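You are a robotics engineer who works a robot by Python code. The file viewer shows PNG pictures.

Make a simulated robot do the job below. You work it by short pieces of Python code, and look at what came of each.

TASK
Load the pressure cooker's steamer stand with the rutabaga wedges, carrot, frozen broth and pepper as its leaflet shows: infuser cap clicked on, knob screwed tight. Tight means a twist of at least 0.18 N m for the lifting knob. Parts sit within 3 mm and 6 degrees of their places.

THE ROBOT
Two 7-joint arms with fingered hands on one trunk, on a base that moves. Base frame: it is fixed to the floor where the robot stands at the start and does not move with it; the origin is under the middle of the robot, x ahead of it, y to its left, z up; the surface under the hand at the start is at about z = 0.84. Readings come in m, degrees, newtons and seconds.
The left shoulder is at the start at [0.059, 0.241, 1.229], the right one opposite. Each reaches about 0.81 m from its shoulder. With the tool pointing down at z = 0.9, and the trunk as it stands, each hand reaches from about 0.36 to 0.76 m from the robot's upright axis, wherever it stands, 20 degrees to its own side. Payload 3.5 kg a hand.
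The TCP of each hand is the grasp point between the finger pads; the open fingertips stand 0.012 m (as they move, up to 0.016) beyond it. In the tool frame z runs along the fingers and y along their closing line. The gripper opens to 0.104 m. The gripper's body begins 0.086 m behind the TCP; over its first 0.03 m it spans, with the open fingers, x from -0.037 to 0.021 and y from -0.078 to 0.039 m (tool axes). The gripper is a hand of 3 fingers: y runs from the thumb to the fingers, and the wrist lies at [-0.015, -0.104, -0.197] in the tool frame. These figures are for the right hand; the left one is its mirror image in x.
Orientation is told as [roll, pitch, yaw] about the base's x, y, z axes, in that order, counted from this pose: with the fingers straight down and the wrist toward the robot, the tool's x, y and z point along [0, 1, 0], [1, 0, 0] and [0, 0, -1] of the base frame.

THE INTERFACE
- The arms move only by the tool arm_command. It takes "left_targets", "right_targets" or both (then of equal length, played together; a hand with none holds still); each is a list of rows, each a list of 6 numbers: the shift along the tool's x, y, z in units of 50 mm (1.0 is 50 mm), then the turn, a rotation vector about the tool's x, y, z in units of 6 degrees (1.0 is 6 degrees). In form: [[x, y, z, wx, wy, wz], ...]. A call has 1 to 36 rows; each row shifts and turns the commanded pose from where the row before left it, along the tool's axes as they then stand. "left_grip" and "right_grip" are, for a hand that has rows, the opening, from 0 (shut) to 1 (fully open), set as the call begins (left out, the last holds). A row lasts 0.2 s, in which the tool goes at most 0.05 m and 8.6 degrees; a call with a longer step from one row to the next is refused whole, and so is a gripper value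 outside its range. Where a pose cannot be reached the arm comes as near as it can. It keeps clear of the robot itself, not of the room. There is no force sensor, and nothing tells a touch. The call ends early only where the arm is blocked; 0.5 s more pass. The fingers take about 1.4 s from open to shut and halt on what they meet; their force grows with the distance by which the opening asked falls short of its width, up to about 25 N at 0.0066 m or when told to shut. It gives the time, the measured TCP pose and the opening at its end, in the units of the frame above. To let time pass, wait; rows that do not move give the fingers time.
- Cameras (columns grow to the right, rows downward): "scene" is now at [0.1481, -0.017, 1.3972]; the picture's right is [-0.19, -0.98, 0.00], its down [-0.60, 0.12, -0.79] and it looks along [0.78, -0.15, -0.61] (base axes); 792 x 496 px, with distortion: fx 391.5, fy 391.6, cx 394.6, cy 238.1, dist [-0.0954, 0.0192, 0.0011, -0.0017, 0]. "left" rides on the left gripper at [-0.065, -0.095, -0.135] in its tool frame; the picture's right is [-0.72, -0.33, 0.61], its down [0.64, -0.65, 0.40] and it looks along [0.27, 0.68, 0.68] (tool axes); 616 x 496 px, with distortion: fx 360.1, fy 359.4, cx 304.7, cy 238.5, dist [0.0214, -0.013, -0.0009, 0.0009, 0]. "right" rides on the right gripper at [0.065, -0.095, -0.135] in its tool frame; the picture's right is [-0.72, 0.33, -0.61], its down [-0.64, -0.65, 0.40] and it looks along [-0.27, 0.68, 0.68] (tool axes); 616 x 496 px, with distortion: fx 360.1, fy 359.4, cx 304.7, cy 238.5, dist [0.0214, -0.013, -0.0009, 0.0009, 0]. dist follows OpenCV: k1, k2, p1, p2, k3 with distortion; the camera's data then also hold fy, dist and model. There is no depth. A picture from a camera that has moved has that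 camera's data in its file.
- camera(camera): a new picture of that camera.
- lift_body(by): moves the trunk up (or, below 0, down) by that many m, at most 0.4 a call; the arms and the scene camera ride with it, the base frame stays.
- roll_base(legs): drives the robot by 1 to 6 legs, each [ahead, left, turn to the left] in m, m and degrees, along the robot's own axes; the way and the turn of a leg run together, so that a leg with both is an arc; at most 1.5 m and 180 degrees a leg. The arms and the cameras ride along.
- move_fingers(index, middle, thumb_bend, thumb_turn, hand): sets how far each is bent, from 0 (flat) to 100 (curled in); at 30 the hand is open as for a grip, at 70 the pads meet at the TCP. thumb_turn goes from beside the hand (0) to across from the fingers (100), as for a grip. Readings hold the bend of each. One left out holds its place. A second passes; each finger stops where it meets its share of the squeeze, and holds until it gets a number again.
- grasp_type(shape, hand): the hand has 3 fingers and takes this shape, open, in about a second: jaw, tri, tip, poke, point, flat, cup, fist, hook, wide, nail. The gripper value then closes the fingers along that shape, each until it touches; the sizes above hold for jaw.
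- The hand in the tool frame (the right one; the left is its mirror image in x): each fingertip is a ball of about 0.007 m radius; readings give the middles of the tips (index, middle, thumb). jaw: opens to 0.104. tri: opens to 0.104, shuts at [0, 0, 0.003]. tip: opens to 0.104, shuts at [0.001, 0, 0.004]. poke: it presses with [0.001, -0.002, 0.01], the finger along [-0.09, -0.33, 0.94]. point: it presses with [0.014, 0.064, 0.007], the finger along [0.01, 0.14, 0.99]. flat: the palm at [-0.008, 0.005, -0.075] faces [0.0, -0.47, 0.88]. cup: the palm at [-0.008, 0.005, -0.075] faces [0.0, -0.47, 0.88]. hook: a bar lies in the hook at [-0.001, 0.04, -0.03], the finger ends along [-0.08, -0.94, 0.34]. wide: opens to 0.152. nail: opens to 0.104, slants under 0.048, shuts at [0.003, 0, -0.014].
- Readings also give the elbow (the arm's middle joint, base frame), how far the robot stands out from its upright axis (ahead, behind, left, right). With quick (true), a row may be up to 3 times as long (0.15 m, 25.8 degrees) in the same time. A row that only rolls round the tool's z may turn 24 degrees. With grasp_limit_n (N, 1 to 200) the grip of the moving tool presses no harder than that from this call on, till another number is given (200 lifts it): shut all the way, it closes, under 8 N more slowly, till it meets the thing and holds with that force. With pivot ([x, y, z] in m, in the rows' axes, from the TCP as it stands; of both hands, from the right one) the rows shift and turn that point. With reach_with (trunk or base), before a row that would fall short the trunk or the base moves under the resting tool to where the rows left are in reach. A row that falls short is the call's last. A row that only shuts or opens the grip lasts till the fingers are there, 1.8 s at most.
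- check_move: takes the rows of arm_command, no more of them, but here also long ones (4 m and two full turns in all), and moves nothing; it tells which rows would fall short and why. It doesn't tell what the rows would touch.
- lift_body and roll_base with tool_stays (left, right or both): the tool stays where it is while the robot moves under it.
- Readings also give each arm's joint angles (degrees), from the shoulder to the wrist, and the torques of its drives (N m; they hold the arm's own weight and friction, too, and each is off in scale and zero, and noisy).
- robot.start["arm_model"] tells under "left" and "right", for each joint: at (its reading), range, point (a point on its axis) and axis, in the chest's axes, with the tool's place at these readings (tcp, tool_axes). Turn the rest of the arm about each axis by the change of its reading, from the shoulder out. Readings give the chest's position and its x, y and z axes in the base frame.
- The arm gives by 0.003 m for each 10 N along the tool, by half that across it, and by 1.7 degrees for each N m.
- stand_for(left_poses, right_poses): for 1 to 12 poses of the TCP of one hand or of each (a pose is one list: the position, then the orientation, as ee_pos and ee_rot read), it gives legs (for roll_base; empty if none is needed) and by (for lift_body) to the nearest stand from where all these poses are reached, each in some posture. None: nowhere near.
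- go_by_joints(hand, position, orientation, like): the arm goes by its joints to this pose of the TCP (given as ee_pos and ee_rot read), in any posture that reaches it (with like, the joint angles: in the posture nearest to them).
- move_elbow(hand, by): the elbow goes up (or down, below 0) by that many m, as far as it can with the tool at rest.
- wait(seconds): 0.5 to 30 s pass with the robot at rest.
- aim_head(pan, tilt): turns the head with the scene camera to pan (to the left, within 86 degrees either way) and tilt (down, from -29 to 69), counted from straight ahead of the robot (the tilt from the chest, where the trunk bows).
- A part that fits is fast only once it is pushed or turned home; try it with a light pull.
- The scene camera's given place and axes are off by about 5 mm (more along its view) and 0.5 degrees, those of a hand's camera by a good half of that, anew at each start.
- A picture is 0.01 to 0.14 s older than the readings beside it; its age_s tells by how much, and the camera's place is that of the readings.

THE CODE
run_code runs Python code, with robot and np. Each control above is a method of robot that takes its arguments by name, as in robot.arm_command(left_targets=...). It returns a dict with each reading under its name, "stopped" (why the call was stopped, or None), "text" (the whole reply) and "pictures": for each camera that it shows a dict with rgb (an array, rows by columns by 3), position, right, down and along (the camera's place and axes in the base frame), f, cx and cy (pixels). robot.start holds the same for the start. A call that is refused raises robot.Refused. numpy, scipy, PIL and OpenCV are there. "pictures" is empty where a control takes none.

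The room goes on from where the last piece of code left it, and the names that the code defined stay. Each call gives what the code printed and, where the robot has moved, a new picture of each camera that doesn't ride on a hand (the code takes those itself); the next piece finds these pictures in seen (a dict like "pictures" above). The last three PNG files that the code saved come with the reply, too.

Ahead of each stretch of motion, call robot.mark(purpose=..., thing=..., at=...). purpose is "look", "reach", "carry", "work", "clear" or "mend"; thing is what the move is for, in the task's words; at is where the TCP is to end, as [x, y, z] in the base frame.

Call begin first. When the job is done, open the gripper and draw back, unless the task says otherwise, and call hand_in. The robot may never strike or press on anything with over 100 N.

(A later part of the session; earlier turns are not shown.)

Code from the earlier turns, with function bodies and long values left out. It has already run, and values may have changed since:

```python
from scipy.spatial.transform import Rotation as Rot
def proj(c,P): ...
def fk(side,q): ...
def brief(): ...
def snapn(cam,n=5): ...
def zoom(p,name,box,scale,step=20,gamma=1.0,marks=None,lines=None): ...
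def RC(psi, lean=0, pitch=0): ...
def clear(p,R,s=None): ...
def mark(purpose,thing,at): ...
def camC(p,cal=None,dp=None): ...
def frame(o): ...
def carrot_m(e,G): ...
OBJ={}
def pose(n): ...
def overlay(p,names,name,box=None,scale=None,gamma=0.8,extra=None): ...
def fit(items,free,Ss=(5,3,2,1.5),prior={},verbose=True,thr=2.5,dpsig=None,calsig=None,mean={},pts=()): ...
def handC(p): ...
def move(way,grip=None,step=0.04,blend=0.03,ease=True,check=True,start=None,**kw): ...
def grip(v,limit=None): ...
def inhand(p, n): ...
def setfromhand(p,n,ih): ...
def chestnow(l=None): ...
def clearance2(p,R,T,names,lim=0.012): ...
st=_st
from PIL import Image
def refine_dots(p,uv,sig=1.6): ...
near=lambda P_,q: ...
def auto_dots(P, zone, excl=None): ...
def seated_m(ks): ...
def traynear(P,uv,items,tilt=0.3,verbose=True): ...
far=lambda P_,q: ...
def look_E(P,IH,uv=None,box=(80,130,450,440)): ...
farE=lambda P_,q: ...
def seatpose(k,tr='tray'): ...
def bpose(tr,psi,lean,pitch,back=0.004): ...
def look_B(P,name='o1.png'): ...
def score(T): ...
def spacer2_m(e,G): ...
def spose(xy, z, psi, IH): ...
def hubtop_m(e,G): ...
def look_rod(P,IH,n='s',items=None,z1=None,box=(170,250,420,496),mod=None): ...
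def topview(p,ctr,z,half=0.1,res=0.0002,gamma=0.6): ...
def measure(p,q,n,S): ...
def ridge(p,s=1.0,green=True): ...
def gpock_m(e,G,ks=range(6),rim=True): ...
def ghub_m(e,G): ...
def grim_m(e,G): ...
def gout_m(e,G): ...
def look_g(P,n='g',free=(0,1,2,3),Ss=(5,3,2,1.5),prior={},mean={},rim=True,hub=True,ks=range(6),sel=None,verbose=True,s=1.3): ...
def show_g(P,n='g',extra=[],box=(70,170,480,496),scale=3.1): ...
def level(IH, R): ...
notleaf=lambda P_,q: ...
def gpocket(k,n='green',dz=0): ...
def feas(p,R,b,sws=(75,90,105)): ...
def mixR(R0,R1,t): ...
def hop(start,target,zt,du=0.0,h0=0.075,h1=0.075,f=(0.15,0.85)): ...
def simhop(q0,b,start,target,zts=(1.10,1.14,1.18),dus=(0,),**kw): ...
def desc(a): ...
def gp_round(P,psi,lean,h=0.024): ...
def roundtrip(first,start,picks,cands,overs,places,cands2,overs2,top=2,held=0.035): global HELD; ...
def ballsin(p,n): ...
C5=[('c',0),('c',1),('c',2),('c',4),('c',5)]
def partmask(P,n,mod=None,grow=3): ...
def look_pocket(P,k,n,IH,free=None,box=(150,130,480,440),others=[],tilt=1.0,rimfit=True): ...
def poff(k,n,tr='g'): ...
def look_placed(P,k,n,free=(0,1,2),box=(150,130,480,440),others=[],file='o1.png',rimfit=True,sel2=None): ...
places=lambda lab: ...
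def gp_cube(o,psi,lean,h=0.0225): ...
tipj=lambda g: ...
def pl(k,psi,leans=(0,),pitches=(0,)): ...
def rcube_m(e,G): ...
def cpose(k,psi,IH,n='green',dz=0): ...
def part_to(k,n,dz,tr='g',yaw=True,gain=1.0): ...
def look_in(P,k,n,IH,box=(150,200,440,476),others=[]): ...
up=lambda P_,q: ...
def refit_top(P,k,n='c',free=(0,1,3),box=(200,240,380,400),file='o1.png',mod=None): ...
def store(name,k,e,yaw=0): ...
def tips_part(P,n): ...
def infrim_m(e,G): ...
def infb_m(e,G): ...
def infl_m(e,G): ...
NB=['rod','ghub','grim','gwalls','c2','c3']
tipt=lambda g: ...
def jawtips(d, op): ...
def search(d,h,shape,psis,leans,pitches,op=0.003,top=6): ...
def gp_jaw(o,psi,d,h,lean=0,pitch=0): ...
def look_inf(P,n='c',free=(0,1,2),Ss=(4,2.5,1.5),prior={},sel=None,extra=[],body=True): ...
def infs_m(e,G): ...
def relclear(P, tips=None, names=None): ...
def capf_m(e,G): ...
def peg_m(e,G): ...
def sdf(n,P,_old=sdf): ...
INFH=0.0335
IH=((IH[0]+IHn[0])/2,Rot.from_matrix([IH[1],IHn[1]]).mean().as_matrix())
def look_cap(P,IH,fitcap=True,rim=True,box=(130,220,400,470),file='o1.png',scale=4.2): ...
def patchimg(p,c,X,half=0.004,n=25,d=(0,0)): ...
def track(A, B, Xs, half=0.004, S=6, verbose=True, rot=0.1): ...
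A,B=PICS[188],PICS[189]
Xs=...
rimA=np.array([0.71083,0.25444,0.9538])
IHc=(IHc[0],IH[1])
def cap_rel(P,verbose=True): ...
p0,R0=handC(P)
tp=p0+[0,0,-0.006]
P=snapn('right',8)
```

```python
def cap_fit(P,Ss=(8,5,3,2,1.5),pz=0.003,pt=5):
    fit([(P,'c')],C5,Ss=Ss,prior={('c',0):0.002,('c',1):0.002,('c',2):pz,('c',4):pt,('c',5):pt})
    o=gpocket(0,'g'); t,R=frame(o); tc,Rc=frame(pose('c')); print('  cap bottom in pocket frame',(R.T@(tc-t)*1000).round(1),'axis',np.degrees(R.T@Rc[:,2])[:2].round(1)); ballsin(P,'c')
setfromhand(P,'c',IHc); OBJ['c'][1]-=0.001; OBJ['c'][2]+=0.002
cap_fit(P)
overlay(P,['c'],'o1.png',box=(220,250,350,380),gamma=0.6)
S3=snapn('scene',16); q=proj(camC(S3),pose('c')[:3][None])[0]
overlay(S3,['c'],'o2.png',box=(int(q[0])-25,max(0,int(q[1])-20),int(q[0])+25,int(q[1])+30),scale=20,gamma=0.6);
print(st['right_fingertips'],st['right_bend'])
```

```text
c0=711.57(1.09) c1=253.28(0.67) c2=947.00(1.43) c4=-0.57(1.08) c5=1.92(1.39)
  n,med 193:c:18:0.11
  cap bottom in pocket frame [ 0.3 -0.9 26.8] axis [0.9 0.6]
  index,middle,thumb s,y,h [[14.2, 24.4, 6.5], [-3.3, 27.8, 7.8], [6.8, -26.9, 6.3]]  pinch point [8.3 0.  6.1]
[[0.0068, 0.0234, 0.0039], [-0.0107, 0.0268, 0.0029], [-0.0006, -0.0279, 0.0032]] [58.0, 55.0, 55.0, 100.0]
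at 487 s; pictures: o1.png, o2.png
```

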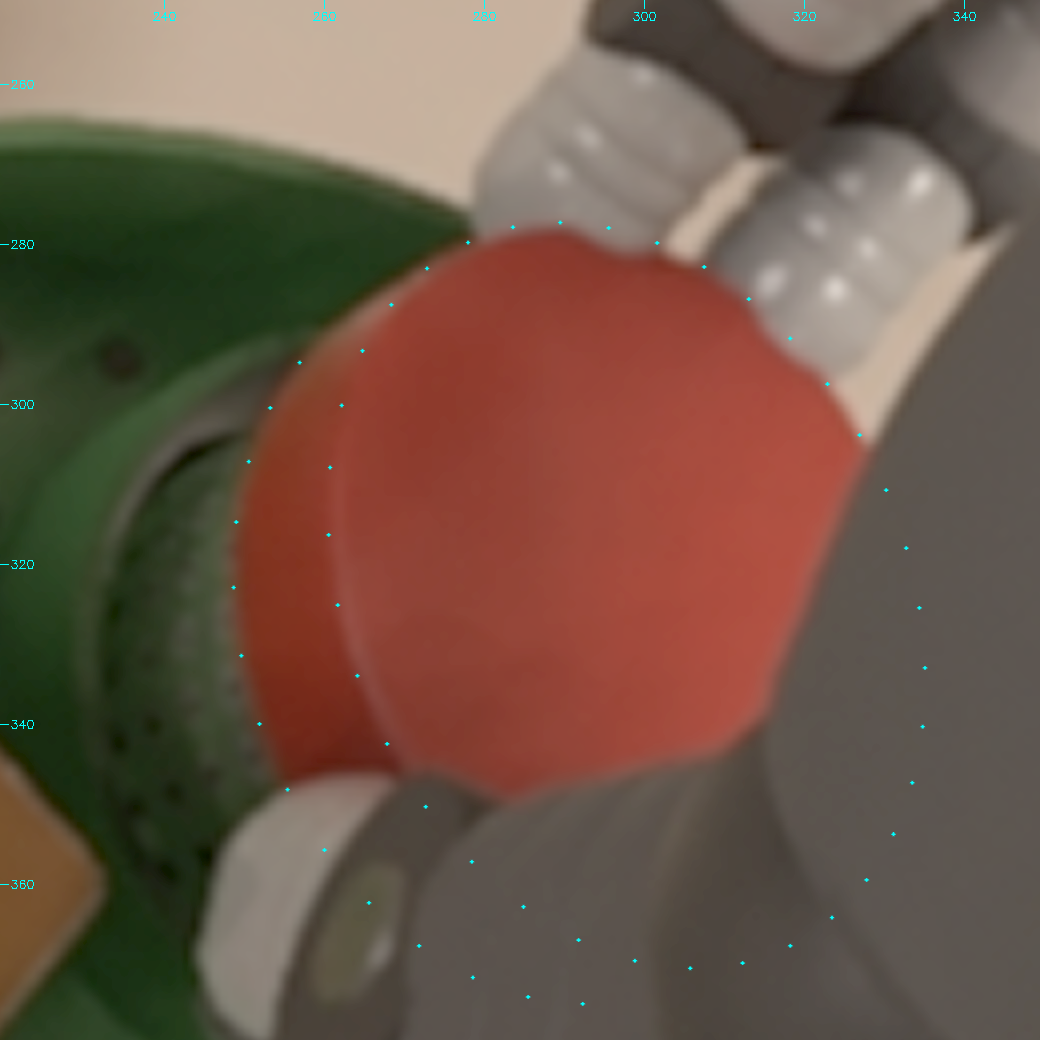

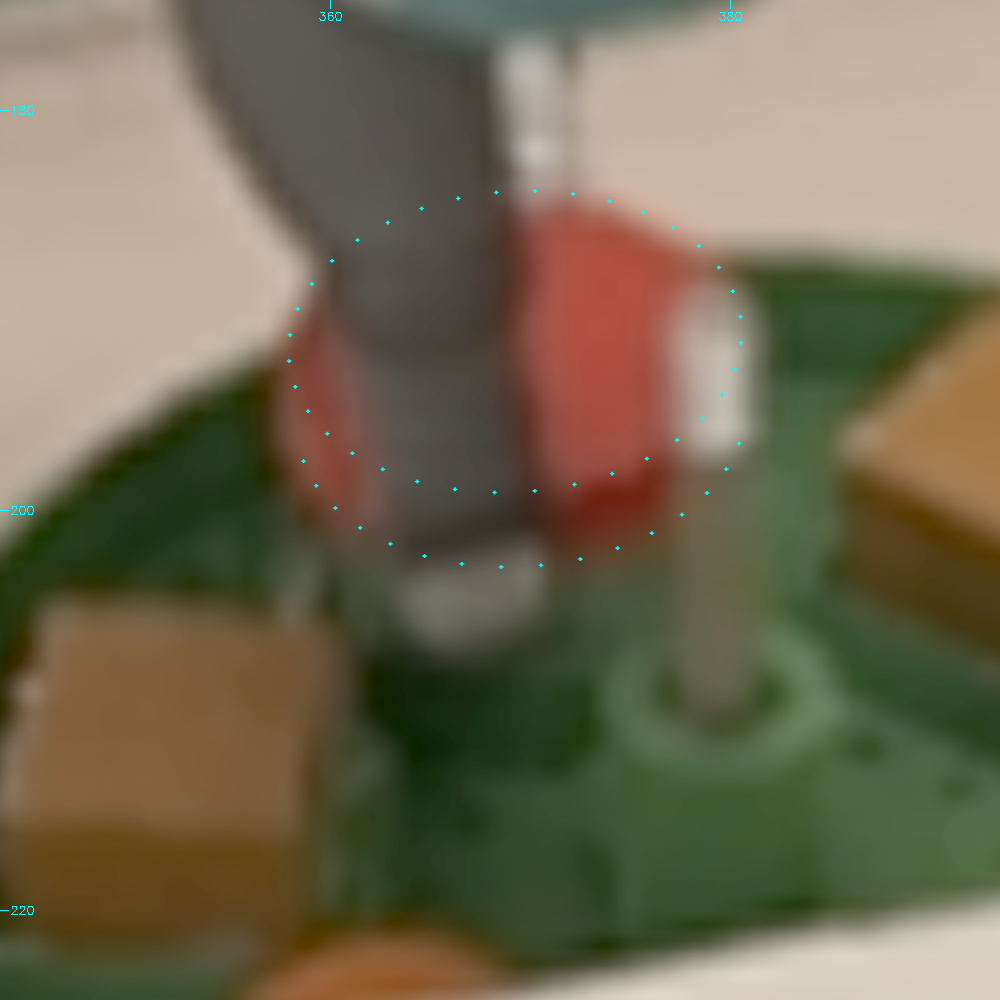

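```python
def jac():
    cp,cR=chestnow(); q=np.array(st['right_joint angles'],float); p=lambda q:cR@fk('right',q)[0]; R=lambda q:cR@fk('right',q)[1]; J=np.zeros((6,7))
    for i in range(7):
        d=np.zeros(7); d[i]=0.1; J[:3,i]=(p(q+d)-p(q-d))/np.radians(0.2); J[3:,i]=Rot.from_matrix(R(q+d)@R(q-d).T).as_rotvec()/np.radians(0.2)
    return J
print(jac().round(2))
tauF=np.array([11.29,1.7,4.26,0.13,-0.465,0.045,0.045])
def fest(tau0):
    J=jac()[:3]; dt=np.array(st['right_joint torques'])-tau0; w=1/np.array([0.6,0.6,0.4,0.4,0.08,0.08,0.08]); return np.linalg.lstsq(J.T*w[:,None],dt*w,rcond=None)[0]
print('force of the hand on the world',fest(tauF).round(1))
p0,R0=handC(P); tp=p0+[0,0,-0.005]; PC4=P; cap4=list(OBJ['c'])
move([(tp,R0)],step=0.0015,ease=False,start=(p0,R0),grip=0,grasp_limit_n=25)
print('force',fest(tauF).round(1),st['right_joint torques'],st['right_fingertips'])
P=snapn('right',8)
def look_tray(P,tilt=2):
    m=partmask(P,'c',grow=6); 
    for n in('c2','c3','k1','inf'): m|=partmask(P,n,rcube_m if n[0]=='c' else carrot_m if n[0]=='k' else infb_m,grow=1)
    sel=lambda P_,q:m[np.clip(q[:,1],0,495).astype(int),np.clip(q[:,0],0,615).astype(int)]==0
    look_g(P,free=range(6),Ss=(6,4,2.5,1.5),prior={('g',0):0.003,('g',1):0.003,('g',4):0.6,('g',5):tilt,('g',3):2},mean={('g',2):0.9178},sel=sel,hub=True)
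look_tray(P); cap_fit(P)
overlay(P,['c',('g',gpock_m),('g',gout_m),('g',ghub_m)],'o1.png',box=(150,220,440,490),scale=4,gamma=0.7);
```

```text
[[ 0.38  0.15  0.17 -0.23 -0.14  0.05  0.02]
 [ 0.16 -0.67  0.21  0.38  0.07  0.21  0.03]
 [ 0.56  0.05  0.28 -0.   -0.08  0.02  0.01]
 [ 0.39 -0.35  0.89  0.37  0.57  0.75  0.61]
 [-0.92 -0.15 -0.36  0.23  0.71 -0.25 -0.1 ]
 [ 0.   -0.93 -0.28  0.9  -0.42  0.61 -0.79]]
force of the hand on the world [ 0.3 -0.1 -1.2]
rows 4 err mm [-0.1 -0.8  1.1] (reading [1.4 0.8 0.5] ) deg [0.13 0.05 0.  ] gap 0.0353 elbow [0.425 0.089 1.269] q [69.5, 41.9, -95.1, 67.3, 39.2, -52.5, 81.6]
force [ 0.2 -0.2 -2.7] [10.02, 1.8, 3.36, 0.04, -0.3, -0.04, -0.01] [[0.0072, 0.0197, 0.0039], [-0.0107, 0.0268, 0.0029], [-0.001, -0.0245, 0.0016]]
g0=654.45(0.21) g1=243.90(0.18) g2=917.54(0.27) g3=9.20(0.47) g4=0.40(0.13) g5=2.17(0.25)
  n,med 195r:g:5:0.37 195:g:13:0.10 195:g:27:0.13
c0=711.10(1.18) c1=251.16(0.91) c2=948.37(2.13) c4=-1.29(1.20) c5=-0.16(2.06)
  n,med 195:c:14:0.07
  cap bottom in pocket frame [-0.1 -1.5 29.9] axis [-2.  2.]
  index,middle,thumb s,y,h [[16.0, 20.9, 1.2], [-1.9, 27.9, 2.5], [7.8, -23.4, 2.8]]  pinch point [9.7 0.2 0.9]
at 488 s; pictures: scene, o1.png
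```

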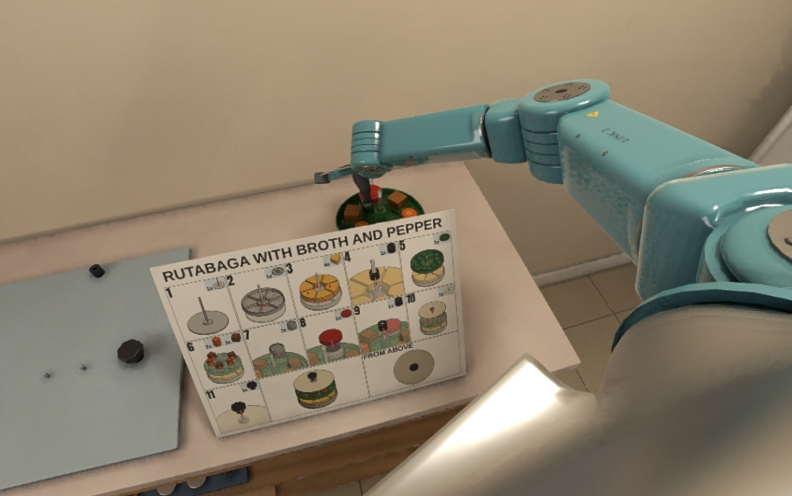

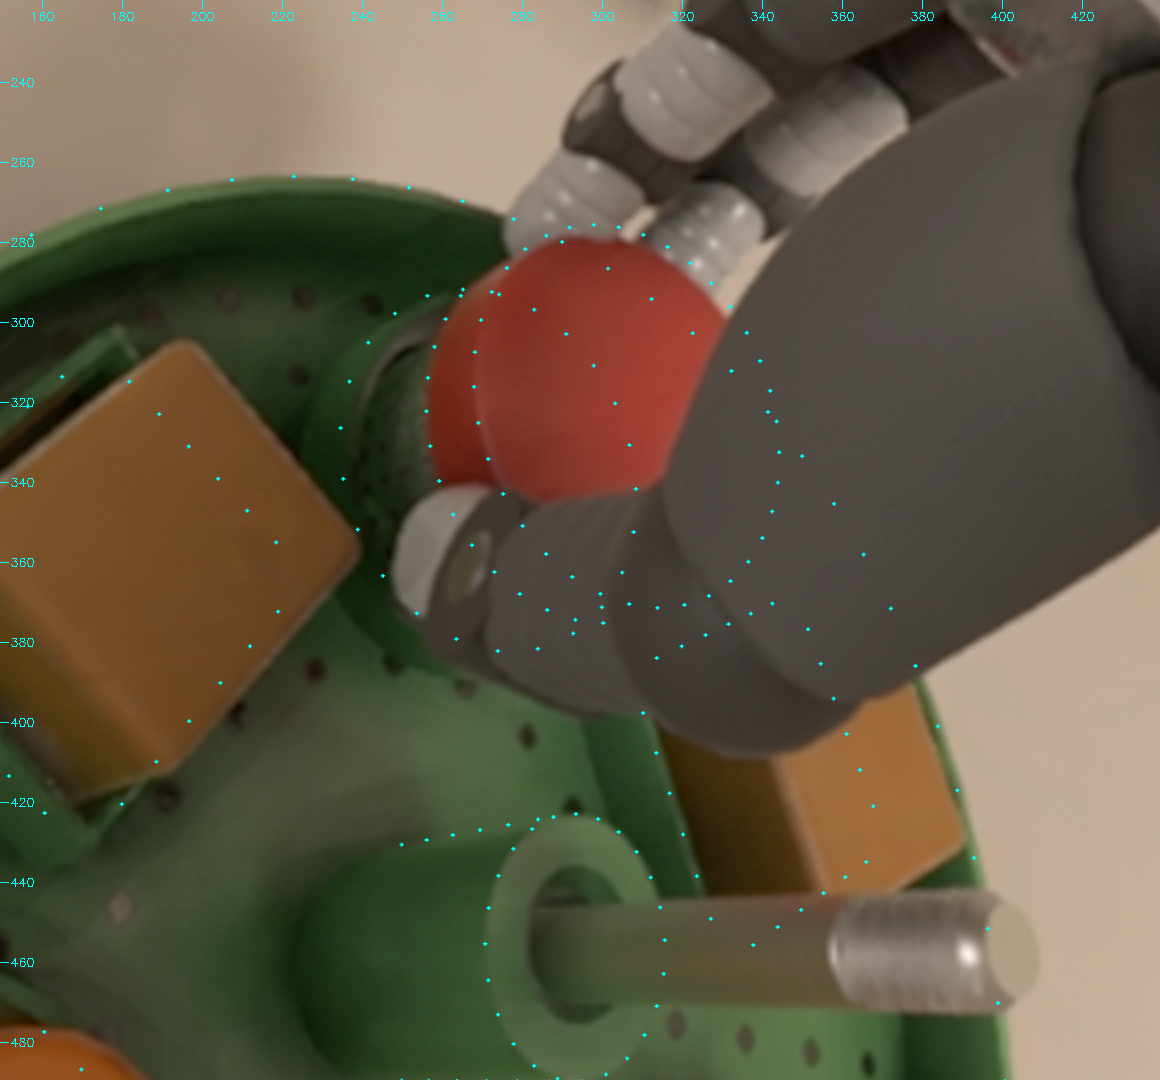

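```python
p0,R0=handC(P); print(relclear(P,[[0.006,0.032,0.004],[-0.011,0.033,0.004],[0,-0.034,0.003]]))
grip(0.5)
P=snapn('right',8); OBJ['g'][5]=0.3; look_tray(P); o=gpocket(0,'g'); t,R=frame(o); OBJ['c']=[*(t+R@np.array([0.0003,-0.0009,0.028])),0,o[4],o[5]]; cap_fit(P,pt=2); print('force',fest(tauF).round(1))
overlay(P,['c',('g',gpock_m),('g',gout_m),('g',ghub_m)],'o1.png',box=(150,220,440,490),scale=4,gamma=0.7);
```

```text
[(4.8, 'thumb', 'c2'), (6.1, 'middle', 'grim'), (6.3, 'index', 'grim'), (9.2, 'thumb', 'ghub'), (9.9, 'thumb', 'gwalls'), (10.5, 'thumb', 'rod')]
gap 0.052 bend [50.0, 49.0, 50.0, 100.0] tips [[0.0055, 0.0329, 0.0039], [-0.0109, 0.0347, 0.0031], [-0.0004, -0.034, 0.004]]
g0=652.75(0.22) g1=244.58(0.18) g2=918.76(0.29) g3=6.87(0.40) g4=0.04(0.13) g5=0.22(0.24)
  n,med 196r:g:6:0.17 196:g:13:0.07 196:g:25:0.20
c0=709.44(0.96) c1=249.68(0.63) c2=948.41(1.27) c4=0.31(0.86) c5=0.27(0.95)
  n,med 196:c:23:0.18
  cap bottom in pocket frame [ 0.8 -1.7 26.9] axis [ 0.  -0.3]
  index,middle,thumb s,y,h [[16.1, 33.8, 0.1], [-0.3, 35.6, 1.2], [10.2, -33.1, -1.2]]  pinch point [11.5 -0.1 -0.5]
force [-0.1 -0.   0.4]
at 489 s; pictures: scene, o1.png
```

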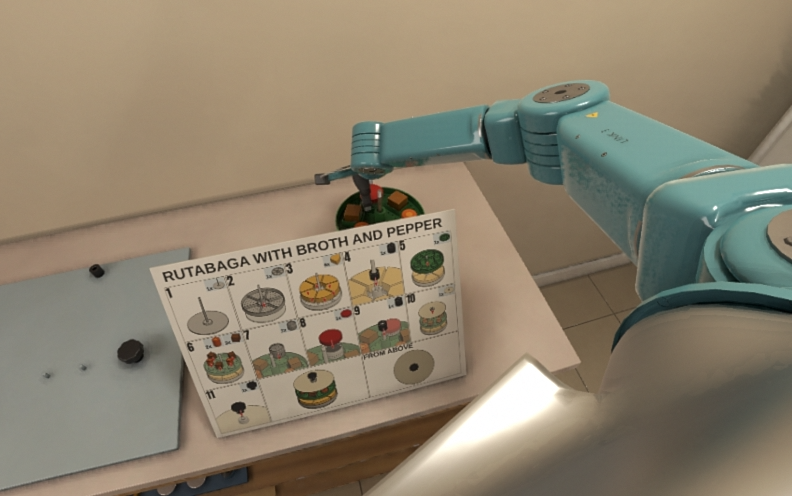

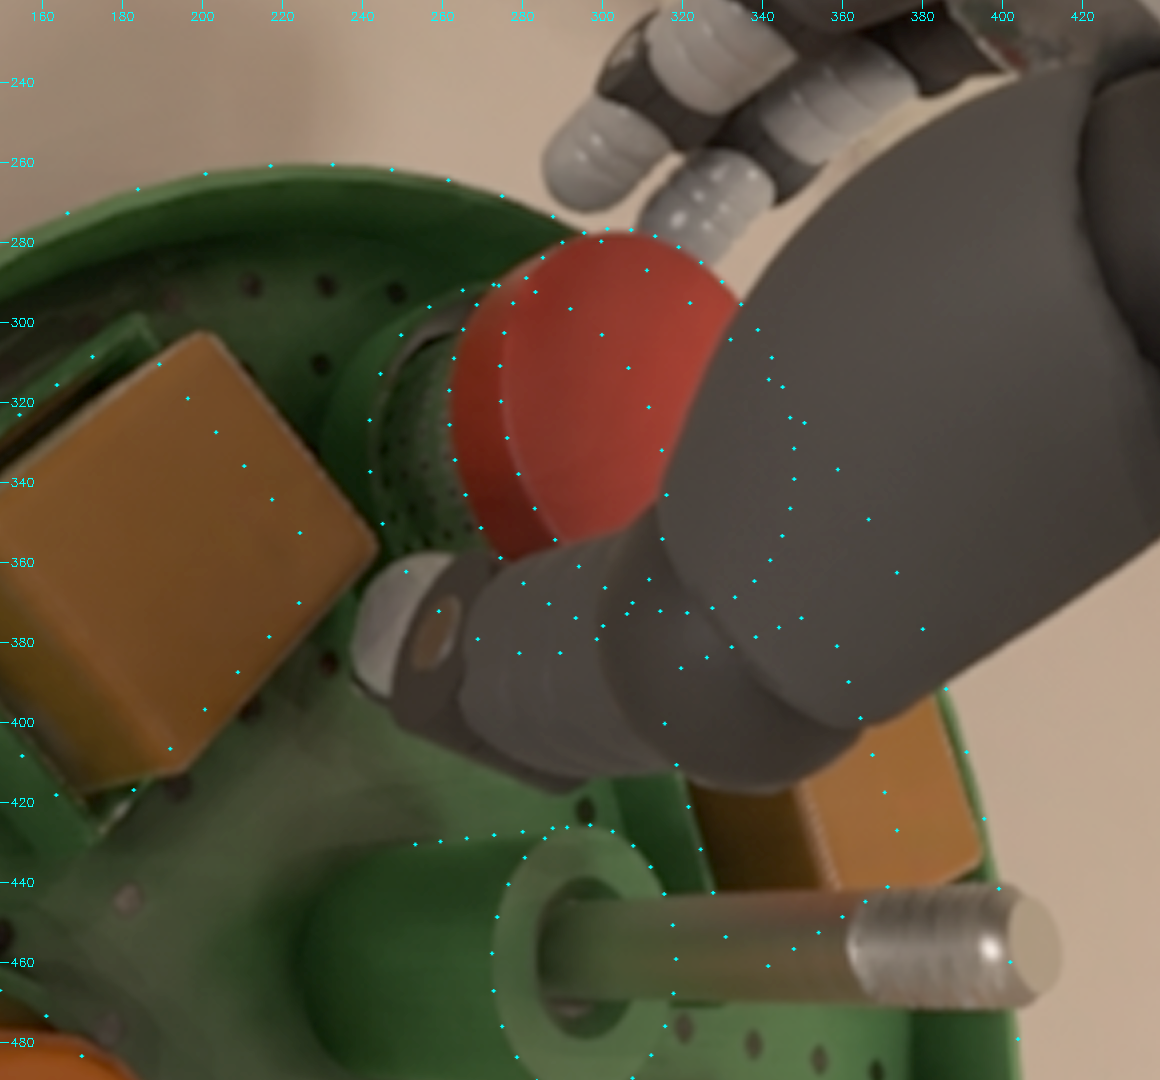

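```python
PREF=P; GREF=list(OBJ['g']); CREF=list(OBJ['c']); OBJ['green'][3]=6.9
for n,k,ee in(('k1',2,(-0.1,-1.5)),('k2',4,(-0.9,0.8)),('c2',1,(-1,-0.6)),('c3',5,(-1,0.8)),('c1',3,(0.4,-0.6)),('inf',0,(0.8,-1.5))): store(n,k,ee)
OBJ['inf'][2]+=INFH-0.0302
p0,R0=handC(P); top=pose('c')[:3]+[0,0,0.0102]
Rp=RC(-8,0,3); PP=np.array([-0.0015,-0.001,0.0115]); tp=top-Rp@PP; print(tp-p0)
SHUT=[[0.006,0.007,0.004],[-0.011,0.007,0.004],[0,-0.008,0.003]]
print(clearance2(tp+[0,0,-0.008],Rp,SHUT,NB,lim=0.03),clear(tp+[0,0,-0.008],Rp))
mark('work','infuser cap',tp)
move([(np.r_[p0[:2],tp[2]+0.008],R0)],step=0.015,start=(p0,R0))
move([(tp+[0,0,0.008],Rp)],step=0.004,grip=0,grasp_limit_n=15)
P=snapn('right',8); look_tray(P); o=gpocket(0,'g'); t,R=frame(o); OBJ['c']=[*(t+R@np.array([0.0008,-0.0017,0.0269])),0,o[4],o[5]]; cap_fit(P,pt=1); print('force',fest(tauF).round(1),st['right_joint torques'])
overlay(P,['c',('g',gpock_m),('g',gout_m),('g',ghub_m)],'o1.png',box=(130,220,420,490),scale=4,gamma=0.7);
```

```text
[-0.0006 -0.0092  0.0182]
[(11.7, 'thumb', 'rod'), (17.1, 'index', 'gwalls'), (17.1, 'middle', 'gwalls'), (18.2, 'thumb', 'gwalls'), (23.2, 'thumb', 'c2'), (23.4, 'middle', 'c3'), (24.3, 'index', 'grim'), (24.7, 'thumb', 'ghub'), (25.5, 'thumb', 'c3'), (26.5, 'middle', 'grim')] (np.float64(0.069), np.float64(0.127))
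rows 3 err mm [ 0.3 -0.5  1.3] (reading [ 1.9 -0.1 -0. ] ) deg [ 0.1  -0.11  0.06] gap 0.052 elbow [0.427 0.079 1.282] q [71.6, 44.2, -93.9, 71.8, 40.1, -55.8, 80.5]
rows 8 err mm [-0.6  0.3 -0.6] (reading [ 0.7  0.9 -2.1] ) deg [-0.18  0.23  0.21] gap 0.0024 elbow [0.422 0.079 1.284] q [71.9, 44.6, -92.9, 68.5, 47.6, -54.3, 73.2]
g0=652.68(0.14) g1=244.24(0.12) g2=918.23(0.27) g3=5.86(0.14) g4=0.33(0.14) g5=0.08(0.21)
  n,med 197r:g:16:0.55 197:g:15:0.12 197:g:32:0.19
c0=708.82(0.45) c1=249.31(0.36) c2=948.27(1.15) c4=0.47(0.73) c5=0.82(0.65)
  n,med 197:c:31:0.23
  cap bottom in pocket frame [ 0.3 -0.5 27.1] axis [ 0.7 -0.2]
  index,middle,thumb s,y,h [[8.5, 4.8, 23.5], [-9.3, 6.0, 24.6], [1.0, -12.9, 27.5]]  pinch point [ 3.   0.3 25.3]
force [-0.1  0.2  0.9] [11.74, 1.49, 4.57, 0.26, -0.49, 0.11, 0.05]
at 492 s; pictures: scene, o1.png
```

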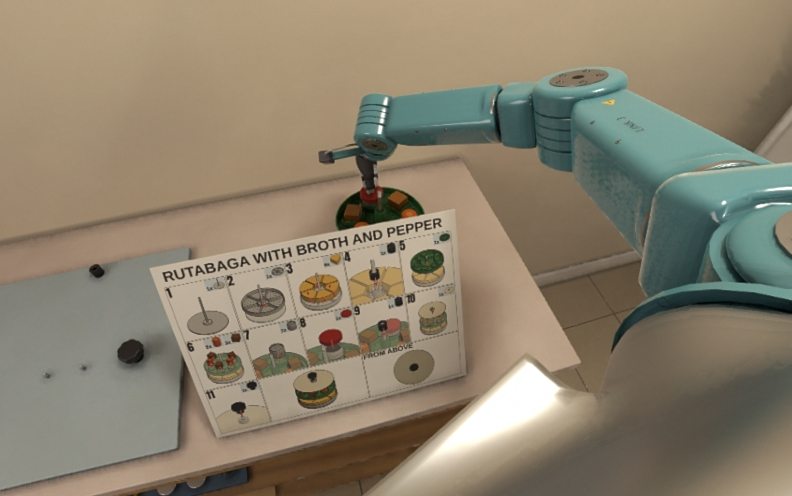

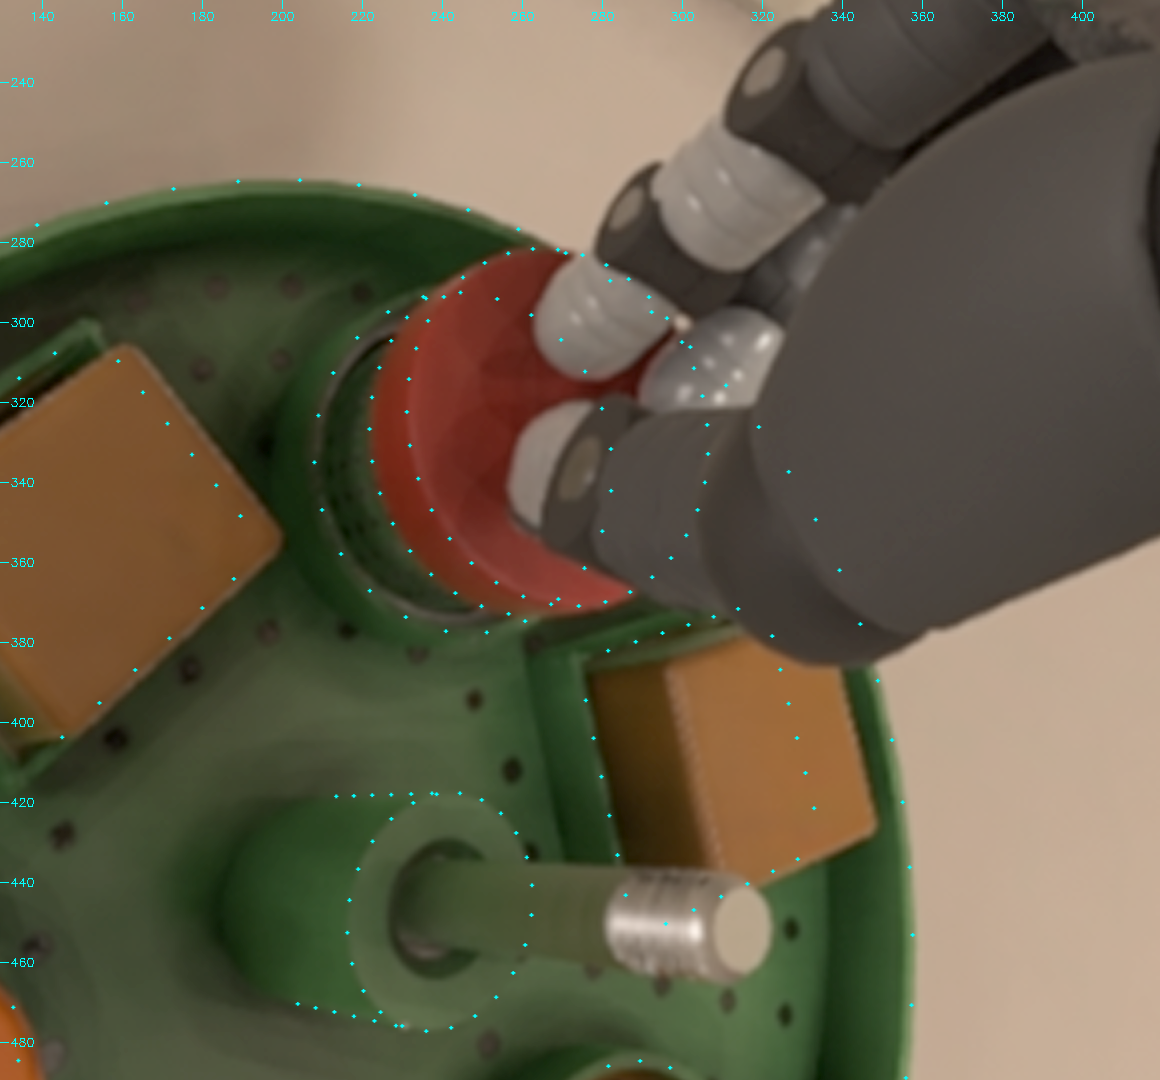

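```python
PREF2=P; GREF2=list(OBJ['g']); CREF2=list(OBJ['c'])
p0,R0=handC(P); ZP0=p0[2]; tauF2=np.array([11.3,1.6,4.25,0.15,-0.47,0.08,0.05])
move([(p0+[0,0,-0.014],R0)],step=0.0025,ease=False,start=(p0,R0))
def press_look(file='o1.png'):
    global P
    print('force',fest(tauF2).round(1),st['right_joint torques'],st['right_fingertips'])
    P=snapn('right',8); print('hand down',(ZP0-handC(P)[0][2])*1000); OBJ['g'][5]+=0.5; look_tray(P); o=gpocket(0,'g'); t,R=frame(o); OBJ['c']=[*(t+R@np.array([0.0004,-0.0007,0.0265])),0,o[4],o[5]]; cap_fit(P,pt=1.5)
    overlay(P,['c',('g',gpock_m),('g',gout_m),('g',ghub_m)],file,box=(130,220,420,490),scale=4,gamma=0.7)
OBJ['g'][5]=1.5; press_look()
```

```text
rows 6 err mm [ 1.7 -0.3  4.6] (reading [1.6 0.3 3.9] ) deg [ 0.12 -0.24 -0.07] gap 0.0 elbow [0.425 0.08  1.279] q [70.8, 43.8, -92.8, 67.0, 46.9, -52.9, 73.5]
force [ 1.5  0.  -7.5] [7.62, 2.27, 2.48, -0.25, -0.16, -0.04, -0.03] [[0.0035, 0.0029, 0.0038], [-0.0099, 0.0015, 0.0023], [-0.0005, -0.0053, 0.002]]
hand down 9.436386477725822
g0=654.21(0.14) g1=243.82(0.11) g2=918.33(0.24) g3=5.50(0.11) g4=0.02(0.12) g5=2.50(0.20)
  n,med 198r:g:18:0.43 198:g:16:0.10 198:g:31:0.25
c0=710.85(0.48) c1=248.87(0.38) c2=946.72(1.20) c4=-1.23(0.91) c5=3.60(0.72)
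  n,med 198:c:32:0.20
  cap bottom in pocket frame [-0.4 -0.3 27.8] axis [1.2 1.1]
  index,middle,thumb s,y,h [[5.7, 3.9, 17.3], [-7.7, 2.6, 18.9], [1.7, -4.2, 19.5]]  pinch point [ 3.1 -0.  17.4]
at 493 s; pictures: scene, o1.png
```

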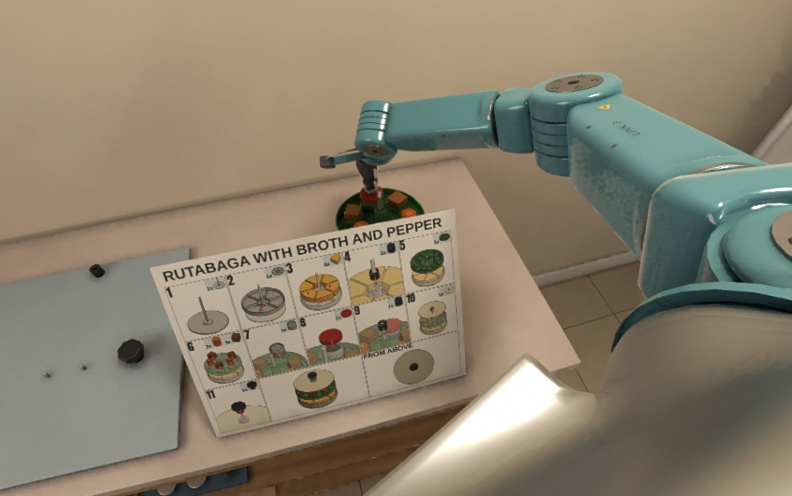

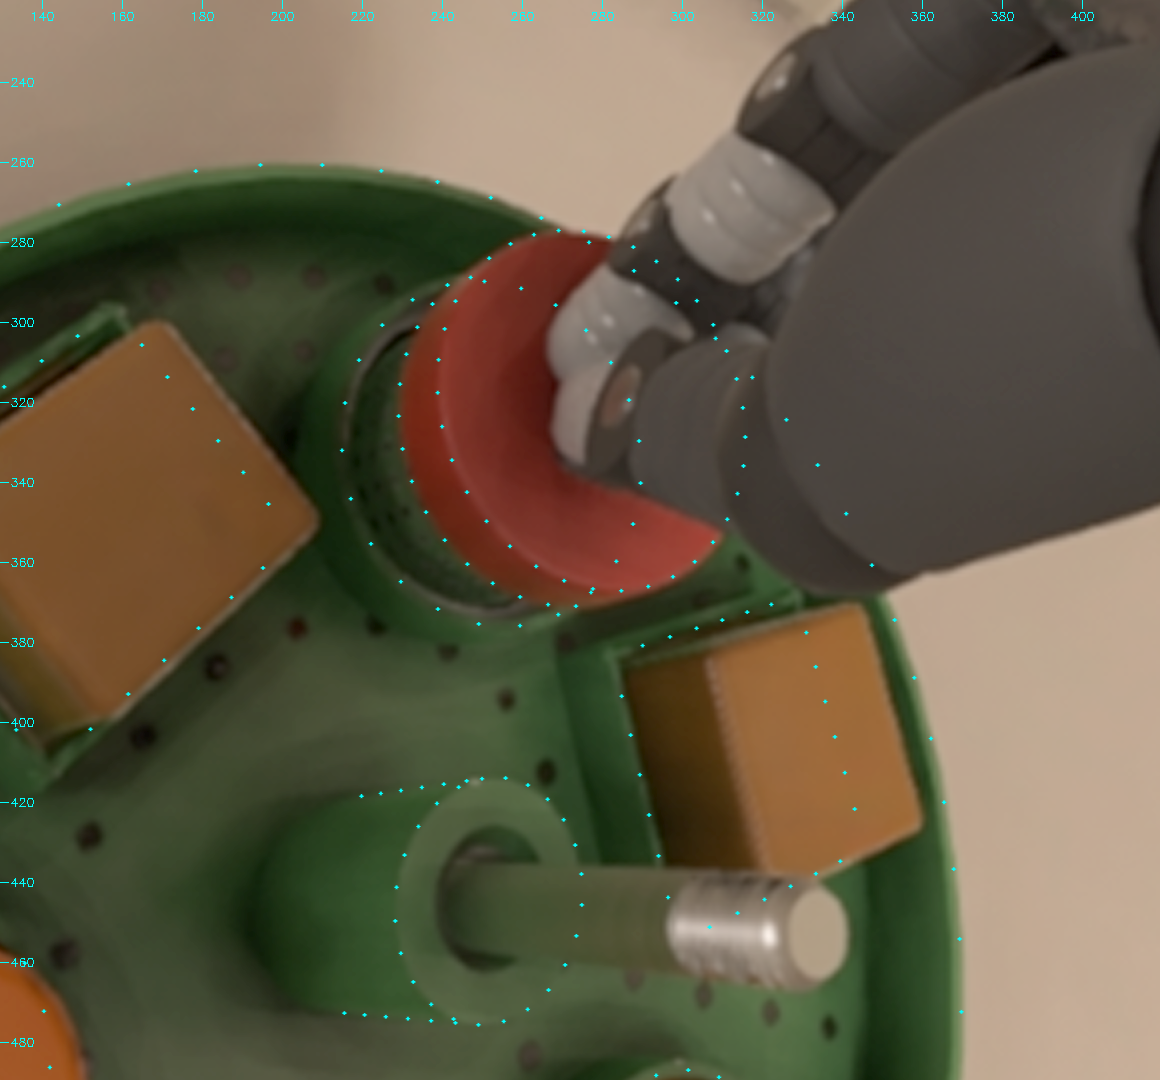

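```python
brief(); P7=P; G7=list(OBJ['g']); C7=list(OBJ['c'])
Pn=snapn('right',4); print(np.abs(Pn['rgb'].astype(int)-P['rgb']).mean())
def relh(P,g,c,e=(0.0,-0.0004)):
    # cap height above the pocket floor with the cap held on the infuser's axis
    OBJ['g']=list(g); o=gpocket(0,'g'); t,R=frame(o); tc=np.array(c[:3]); cam=camC(P)['position']; d=R.T@(tc-cam); a=R.T@(cam-t)
    s=((np.array(e)-a[:2])@d[:2])/(d[:2]@d[:2]); return ((a+s*d)*1000).round(1)
print(relh(PREF,GREF,CREF),relh(PREF2,GREF2,CREF2),relh(P7,G7,C7))
```

```text
t 493.4 base [ 0.026   0.3767 22.9   ] R tcp(C) [0.7122 0.2516 0.9673] rot [0.0, 2.9, -28.3] gap 0.0 bend [71.0, 72.0, 71.0, 100.0]
  q [70.8, 43.8, -92.8, 67.0, 46.9, -52.9, 73.5] tau [7.62, 2.27, 2.48, -0.25, -0.16, -0.04, -0.03] elbow [0.425 0.08  1.279] chest [0.0354 0.3827 1.3644]
0.42592580470604663
[-0.1 -0.5 28.5] [ 0.2 -0.3 27.5] [-0.2 -0.6 27.3]
at 493 s; pictures: none, as the robot has not moved
```

```python
OBJ['g']=list(G7); p0,R0=handC(P7)
move([(p0+[0,0,-0.007],R0)],step=0.002,ease=False,start=(p0,R0))
OBJ['g'][5]-=0.3; press_look(); P8=P; G8=list(OBJ['g']); C8=list(OBJ['c']); print(relh(P8,G8,C8))
```

```text
rows 4 err mm [0.2 0.6 5.8] (reading [-0.1  2.3  4.3] ) deg [ 0.17 -0.21 -0.17] gap 0.0 elbow [0.423 0.081 1.277] q [70.4, 43.5, -92.5, 66.4, 46.7, -52.5, 73.6]
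force [  3.    1.3 -16.9] [3.07, 0.42, 0.49, -0.49, 0.35, -0.07, -0.05] [[0.005, 0.0014, 0.0024], [-0.0099, 0.0015, 0.0023], [-0.0005, -0.0053, 0.002]]
hand down 10.681148025439512
g0=654.05(0.13) g1=243.96(0.11) g2=918.33(0.24) g3=5.37(0.09) g4=-0.01(0.14) g5=2.64(0.19)
  n,med 200r:g:19:0.49 200:g:15:0.12 200:g:29:0.25
c0=710.77(0.44) c1=249.54(0.41) c2=945.49(1.22) c4=-0.77(0.90) c5=3.42(0.74)
  n,med 200:c:30:0.21
  cap bottom in pocket frame [-0.3  0.4 26.7] axis [0.8 0.7]
  index,middle,thumb s,y,h [[7.2, 2.8, 18.8], [-7.7, 2.9, 18.8], [1.7, -3.9, 19.5]]  pinch point [ 3.1  0.3 17.4]
[ 0.2 -0.2 25.7]
at 495 s; pictures: scene, o1.png
```

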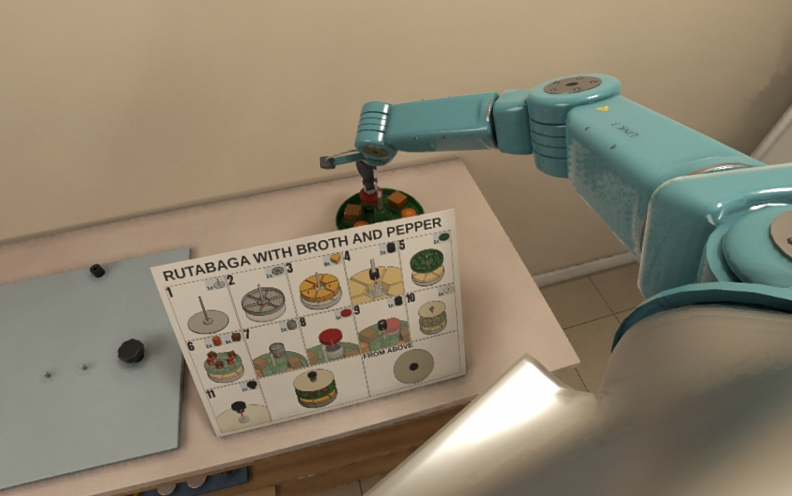

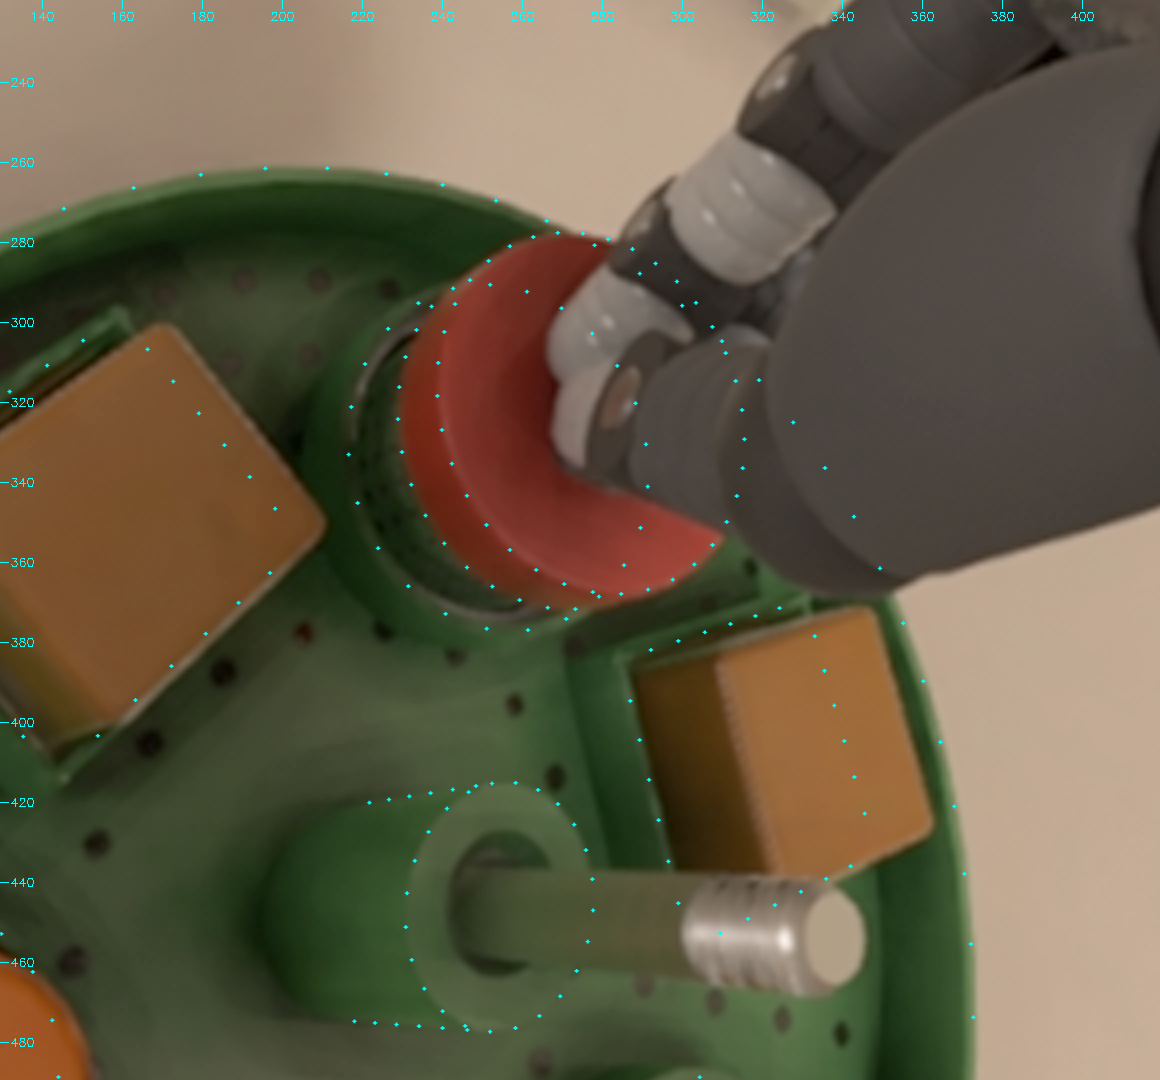

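```python
OBJ['g']=list(G8); p0,R0=handC(P8)
move([(p0+[0,0,-0.005],R0)],step=0.002,ease=False,start=(p0,R0))
OBJ['g'][5]-=0.4; press_look(); P9=P; G9=list(OBJ['g']); C9=list(OBJ['c']); print(relh(P9,G9,C9))
```

```text
rows 3 err mm [-0.9  0.8  5.9] (reading [-0.1  1.9  3.5] ) deg [0.16 0.01 0.25] gap 0.0 elbow [0.425 0.082 1.276] q [70.2, 43.3, -92.3, 65.7, 46.9, -52.1, 73.1]
force [  3.7   1.1 -21.4] [0.87, 0.47, -0.86, -0.66, 0.53, -0.25, -0.05] [[0.005, 0.0014, 0.0024], [-0.0099, 0.0015, 0.0023], [-0.0023, -0.0046, 0.0022]]
hand down 9.810364698994878
g0=652.94(0.13) g1=244.42(0.11) g2=919.22(0.23) g3=5.42(0.11) g4=-0.05(0.13) g5=2.63(0.19)
  n,med 201r:g:20:0.62 201:g:15:0.14 201:g:28:0.16
c0=709.57(0.44) c1=250.33(0.39) c2=946.68(1.18) c4=-0.93(0.91) c5=3.40(0.74)
  n,med 201:c:31:0.25
  cap bottom in pocket frame [-0.4  0.6 27. ] axis [0.9 0.8]
  index,middle,thumb s,y,h [[7.3, 3.1, 18.5], [-7.6, 3.2, 18.5], [-0.0, -2.9, 18.9]]  pinch point [ 3.2  0.6 17.1]
[ 0.3 -0.1 25.6]
at 495 s; pictures: scene, o1.png
```

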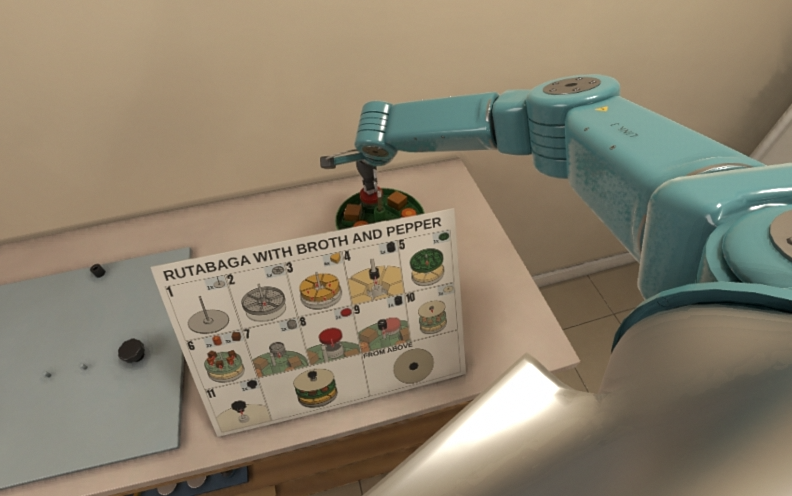

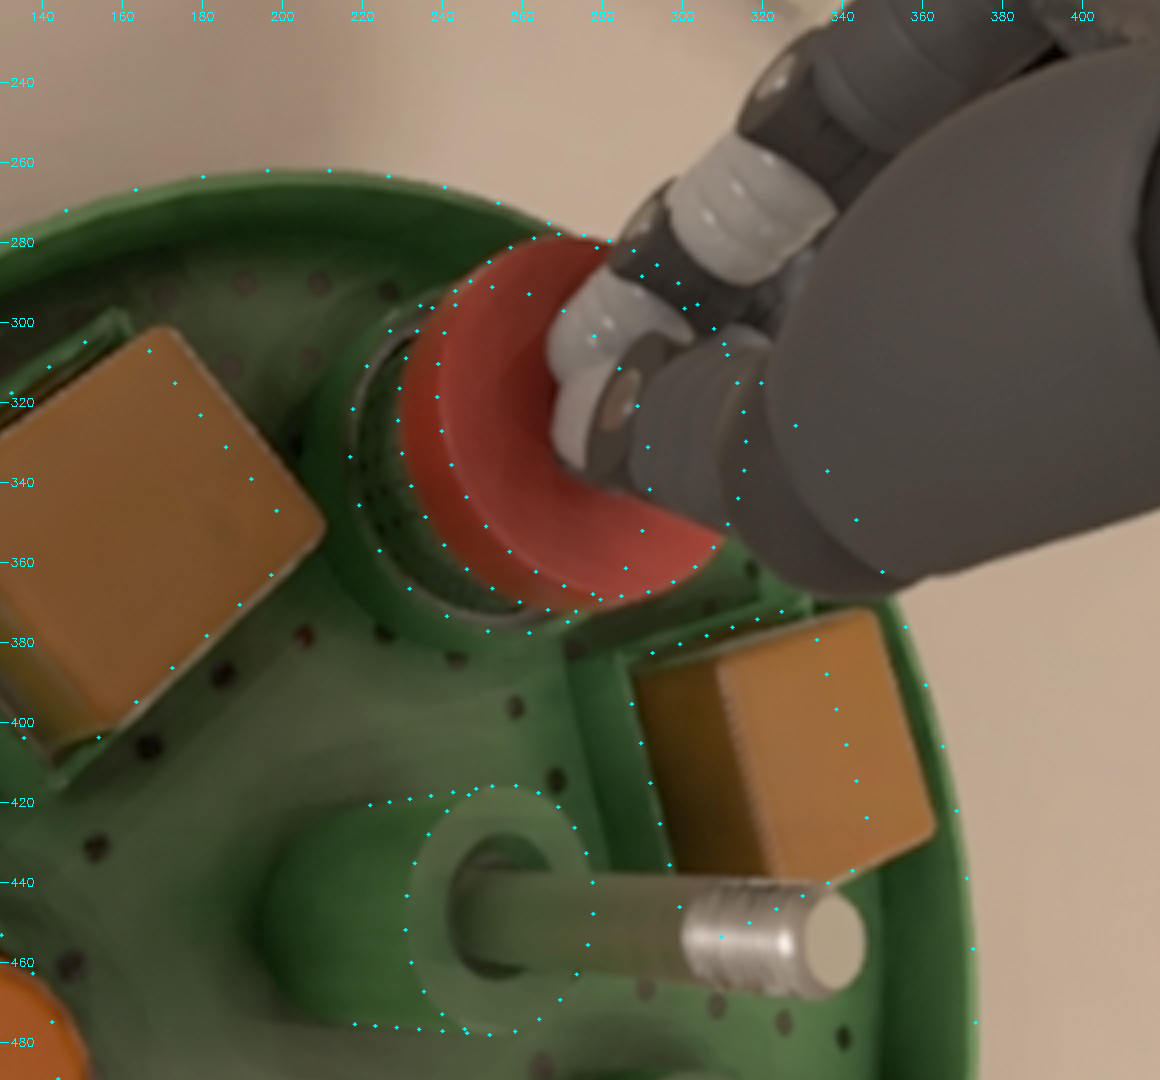

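```python
p0,R0=handC(P9)
move([(p0+[0,0,0.026],R0)],step=0.006,start=(p0,R0))
OBJ['g']=list(GREF2); OBJ['g'][5]-=0.5; press_look(); P10=P; G10=list(OBJ['g']); C10=list(OBJ['c']); print(relh(P10,G10,C10),'before',relh(PREF2,GREF2,CREF2))
a=zoom(PREF2,None,(195,270,300,385),5.5,gamma=0.6); b=zoom(P10,None,(195,270,300,385),5.5,gamma=0.6); Image.fromarray(np.hstack([a,b])).save('o2.png')
```

```text
rows 6 err mm [ -1.7  -1.6 -17.4] (reading [ -0.3  -0.5 -19.1] ) deg [-0.46  0.55 -0.08] gap 0.0 elbow [0.427 0.076 1.285] q [71.8, 44.4, -93.5, 68.4, 47.5, -53.9, 73.7]
force [-0.6  0.   0.9] [11.81, 1.9, 4.34, 0.12, -0.41, 0.1, 0.03] [[0.0041, 0.0035, 0.0041], [-0.0099, 0.0015, 0.0023], [-0.0002, -0.0054, 0.0019]]
hand down 1.228124184163737
g0=653.01(0.13) g1=243.60(0.12) g2=918.15(0.24) g3=5.28(0.12) g4=0.22(0.12) g5=0.08(0.21)
  n,med 202r:g:17:0.59 202:g:15:0.09 202:g:32:0.23
c0=707.41(0.34) c1=249.41(0.34) c2=950.06(0.93) c4=0.37(0.87) c5=0.98(0.81)
  n,med 202:c:32:0.25
  cap bottom in pocket frame [-1.3  0.9 29. ] axis [ 0.9 -0.2]
  index,middle,thumb s,y,h [[5.7, 5.6, 21.8], [-8.3, 3.7, 23.8], [1.4, -3.2, 24.5]]  pinch point [ 2.5  1.1 22.3]
[-0.2 -0.5 26.1] before [ 0.2 -0.3 27.5]
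at 497 s; pictures: scene, o1.png, o2.png
```

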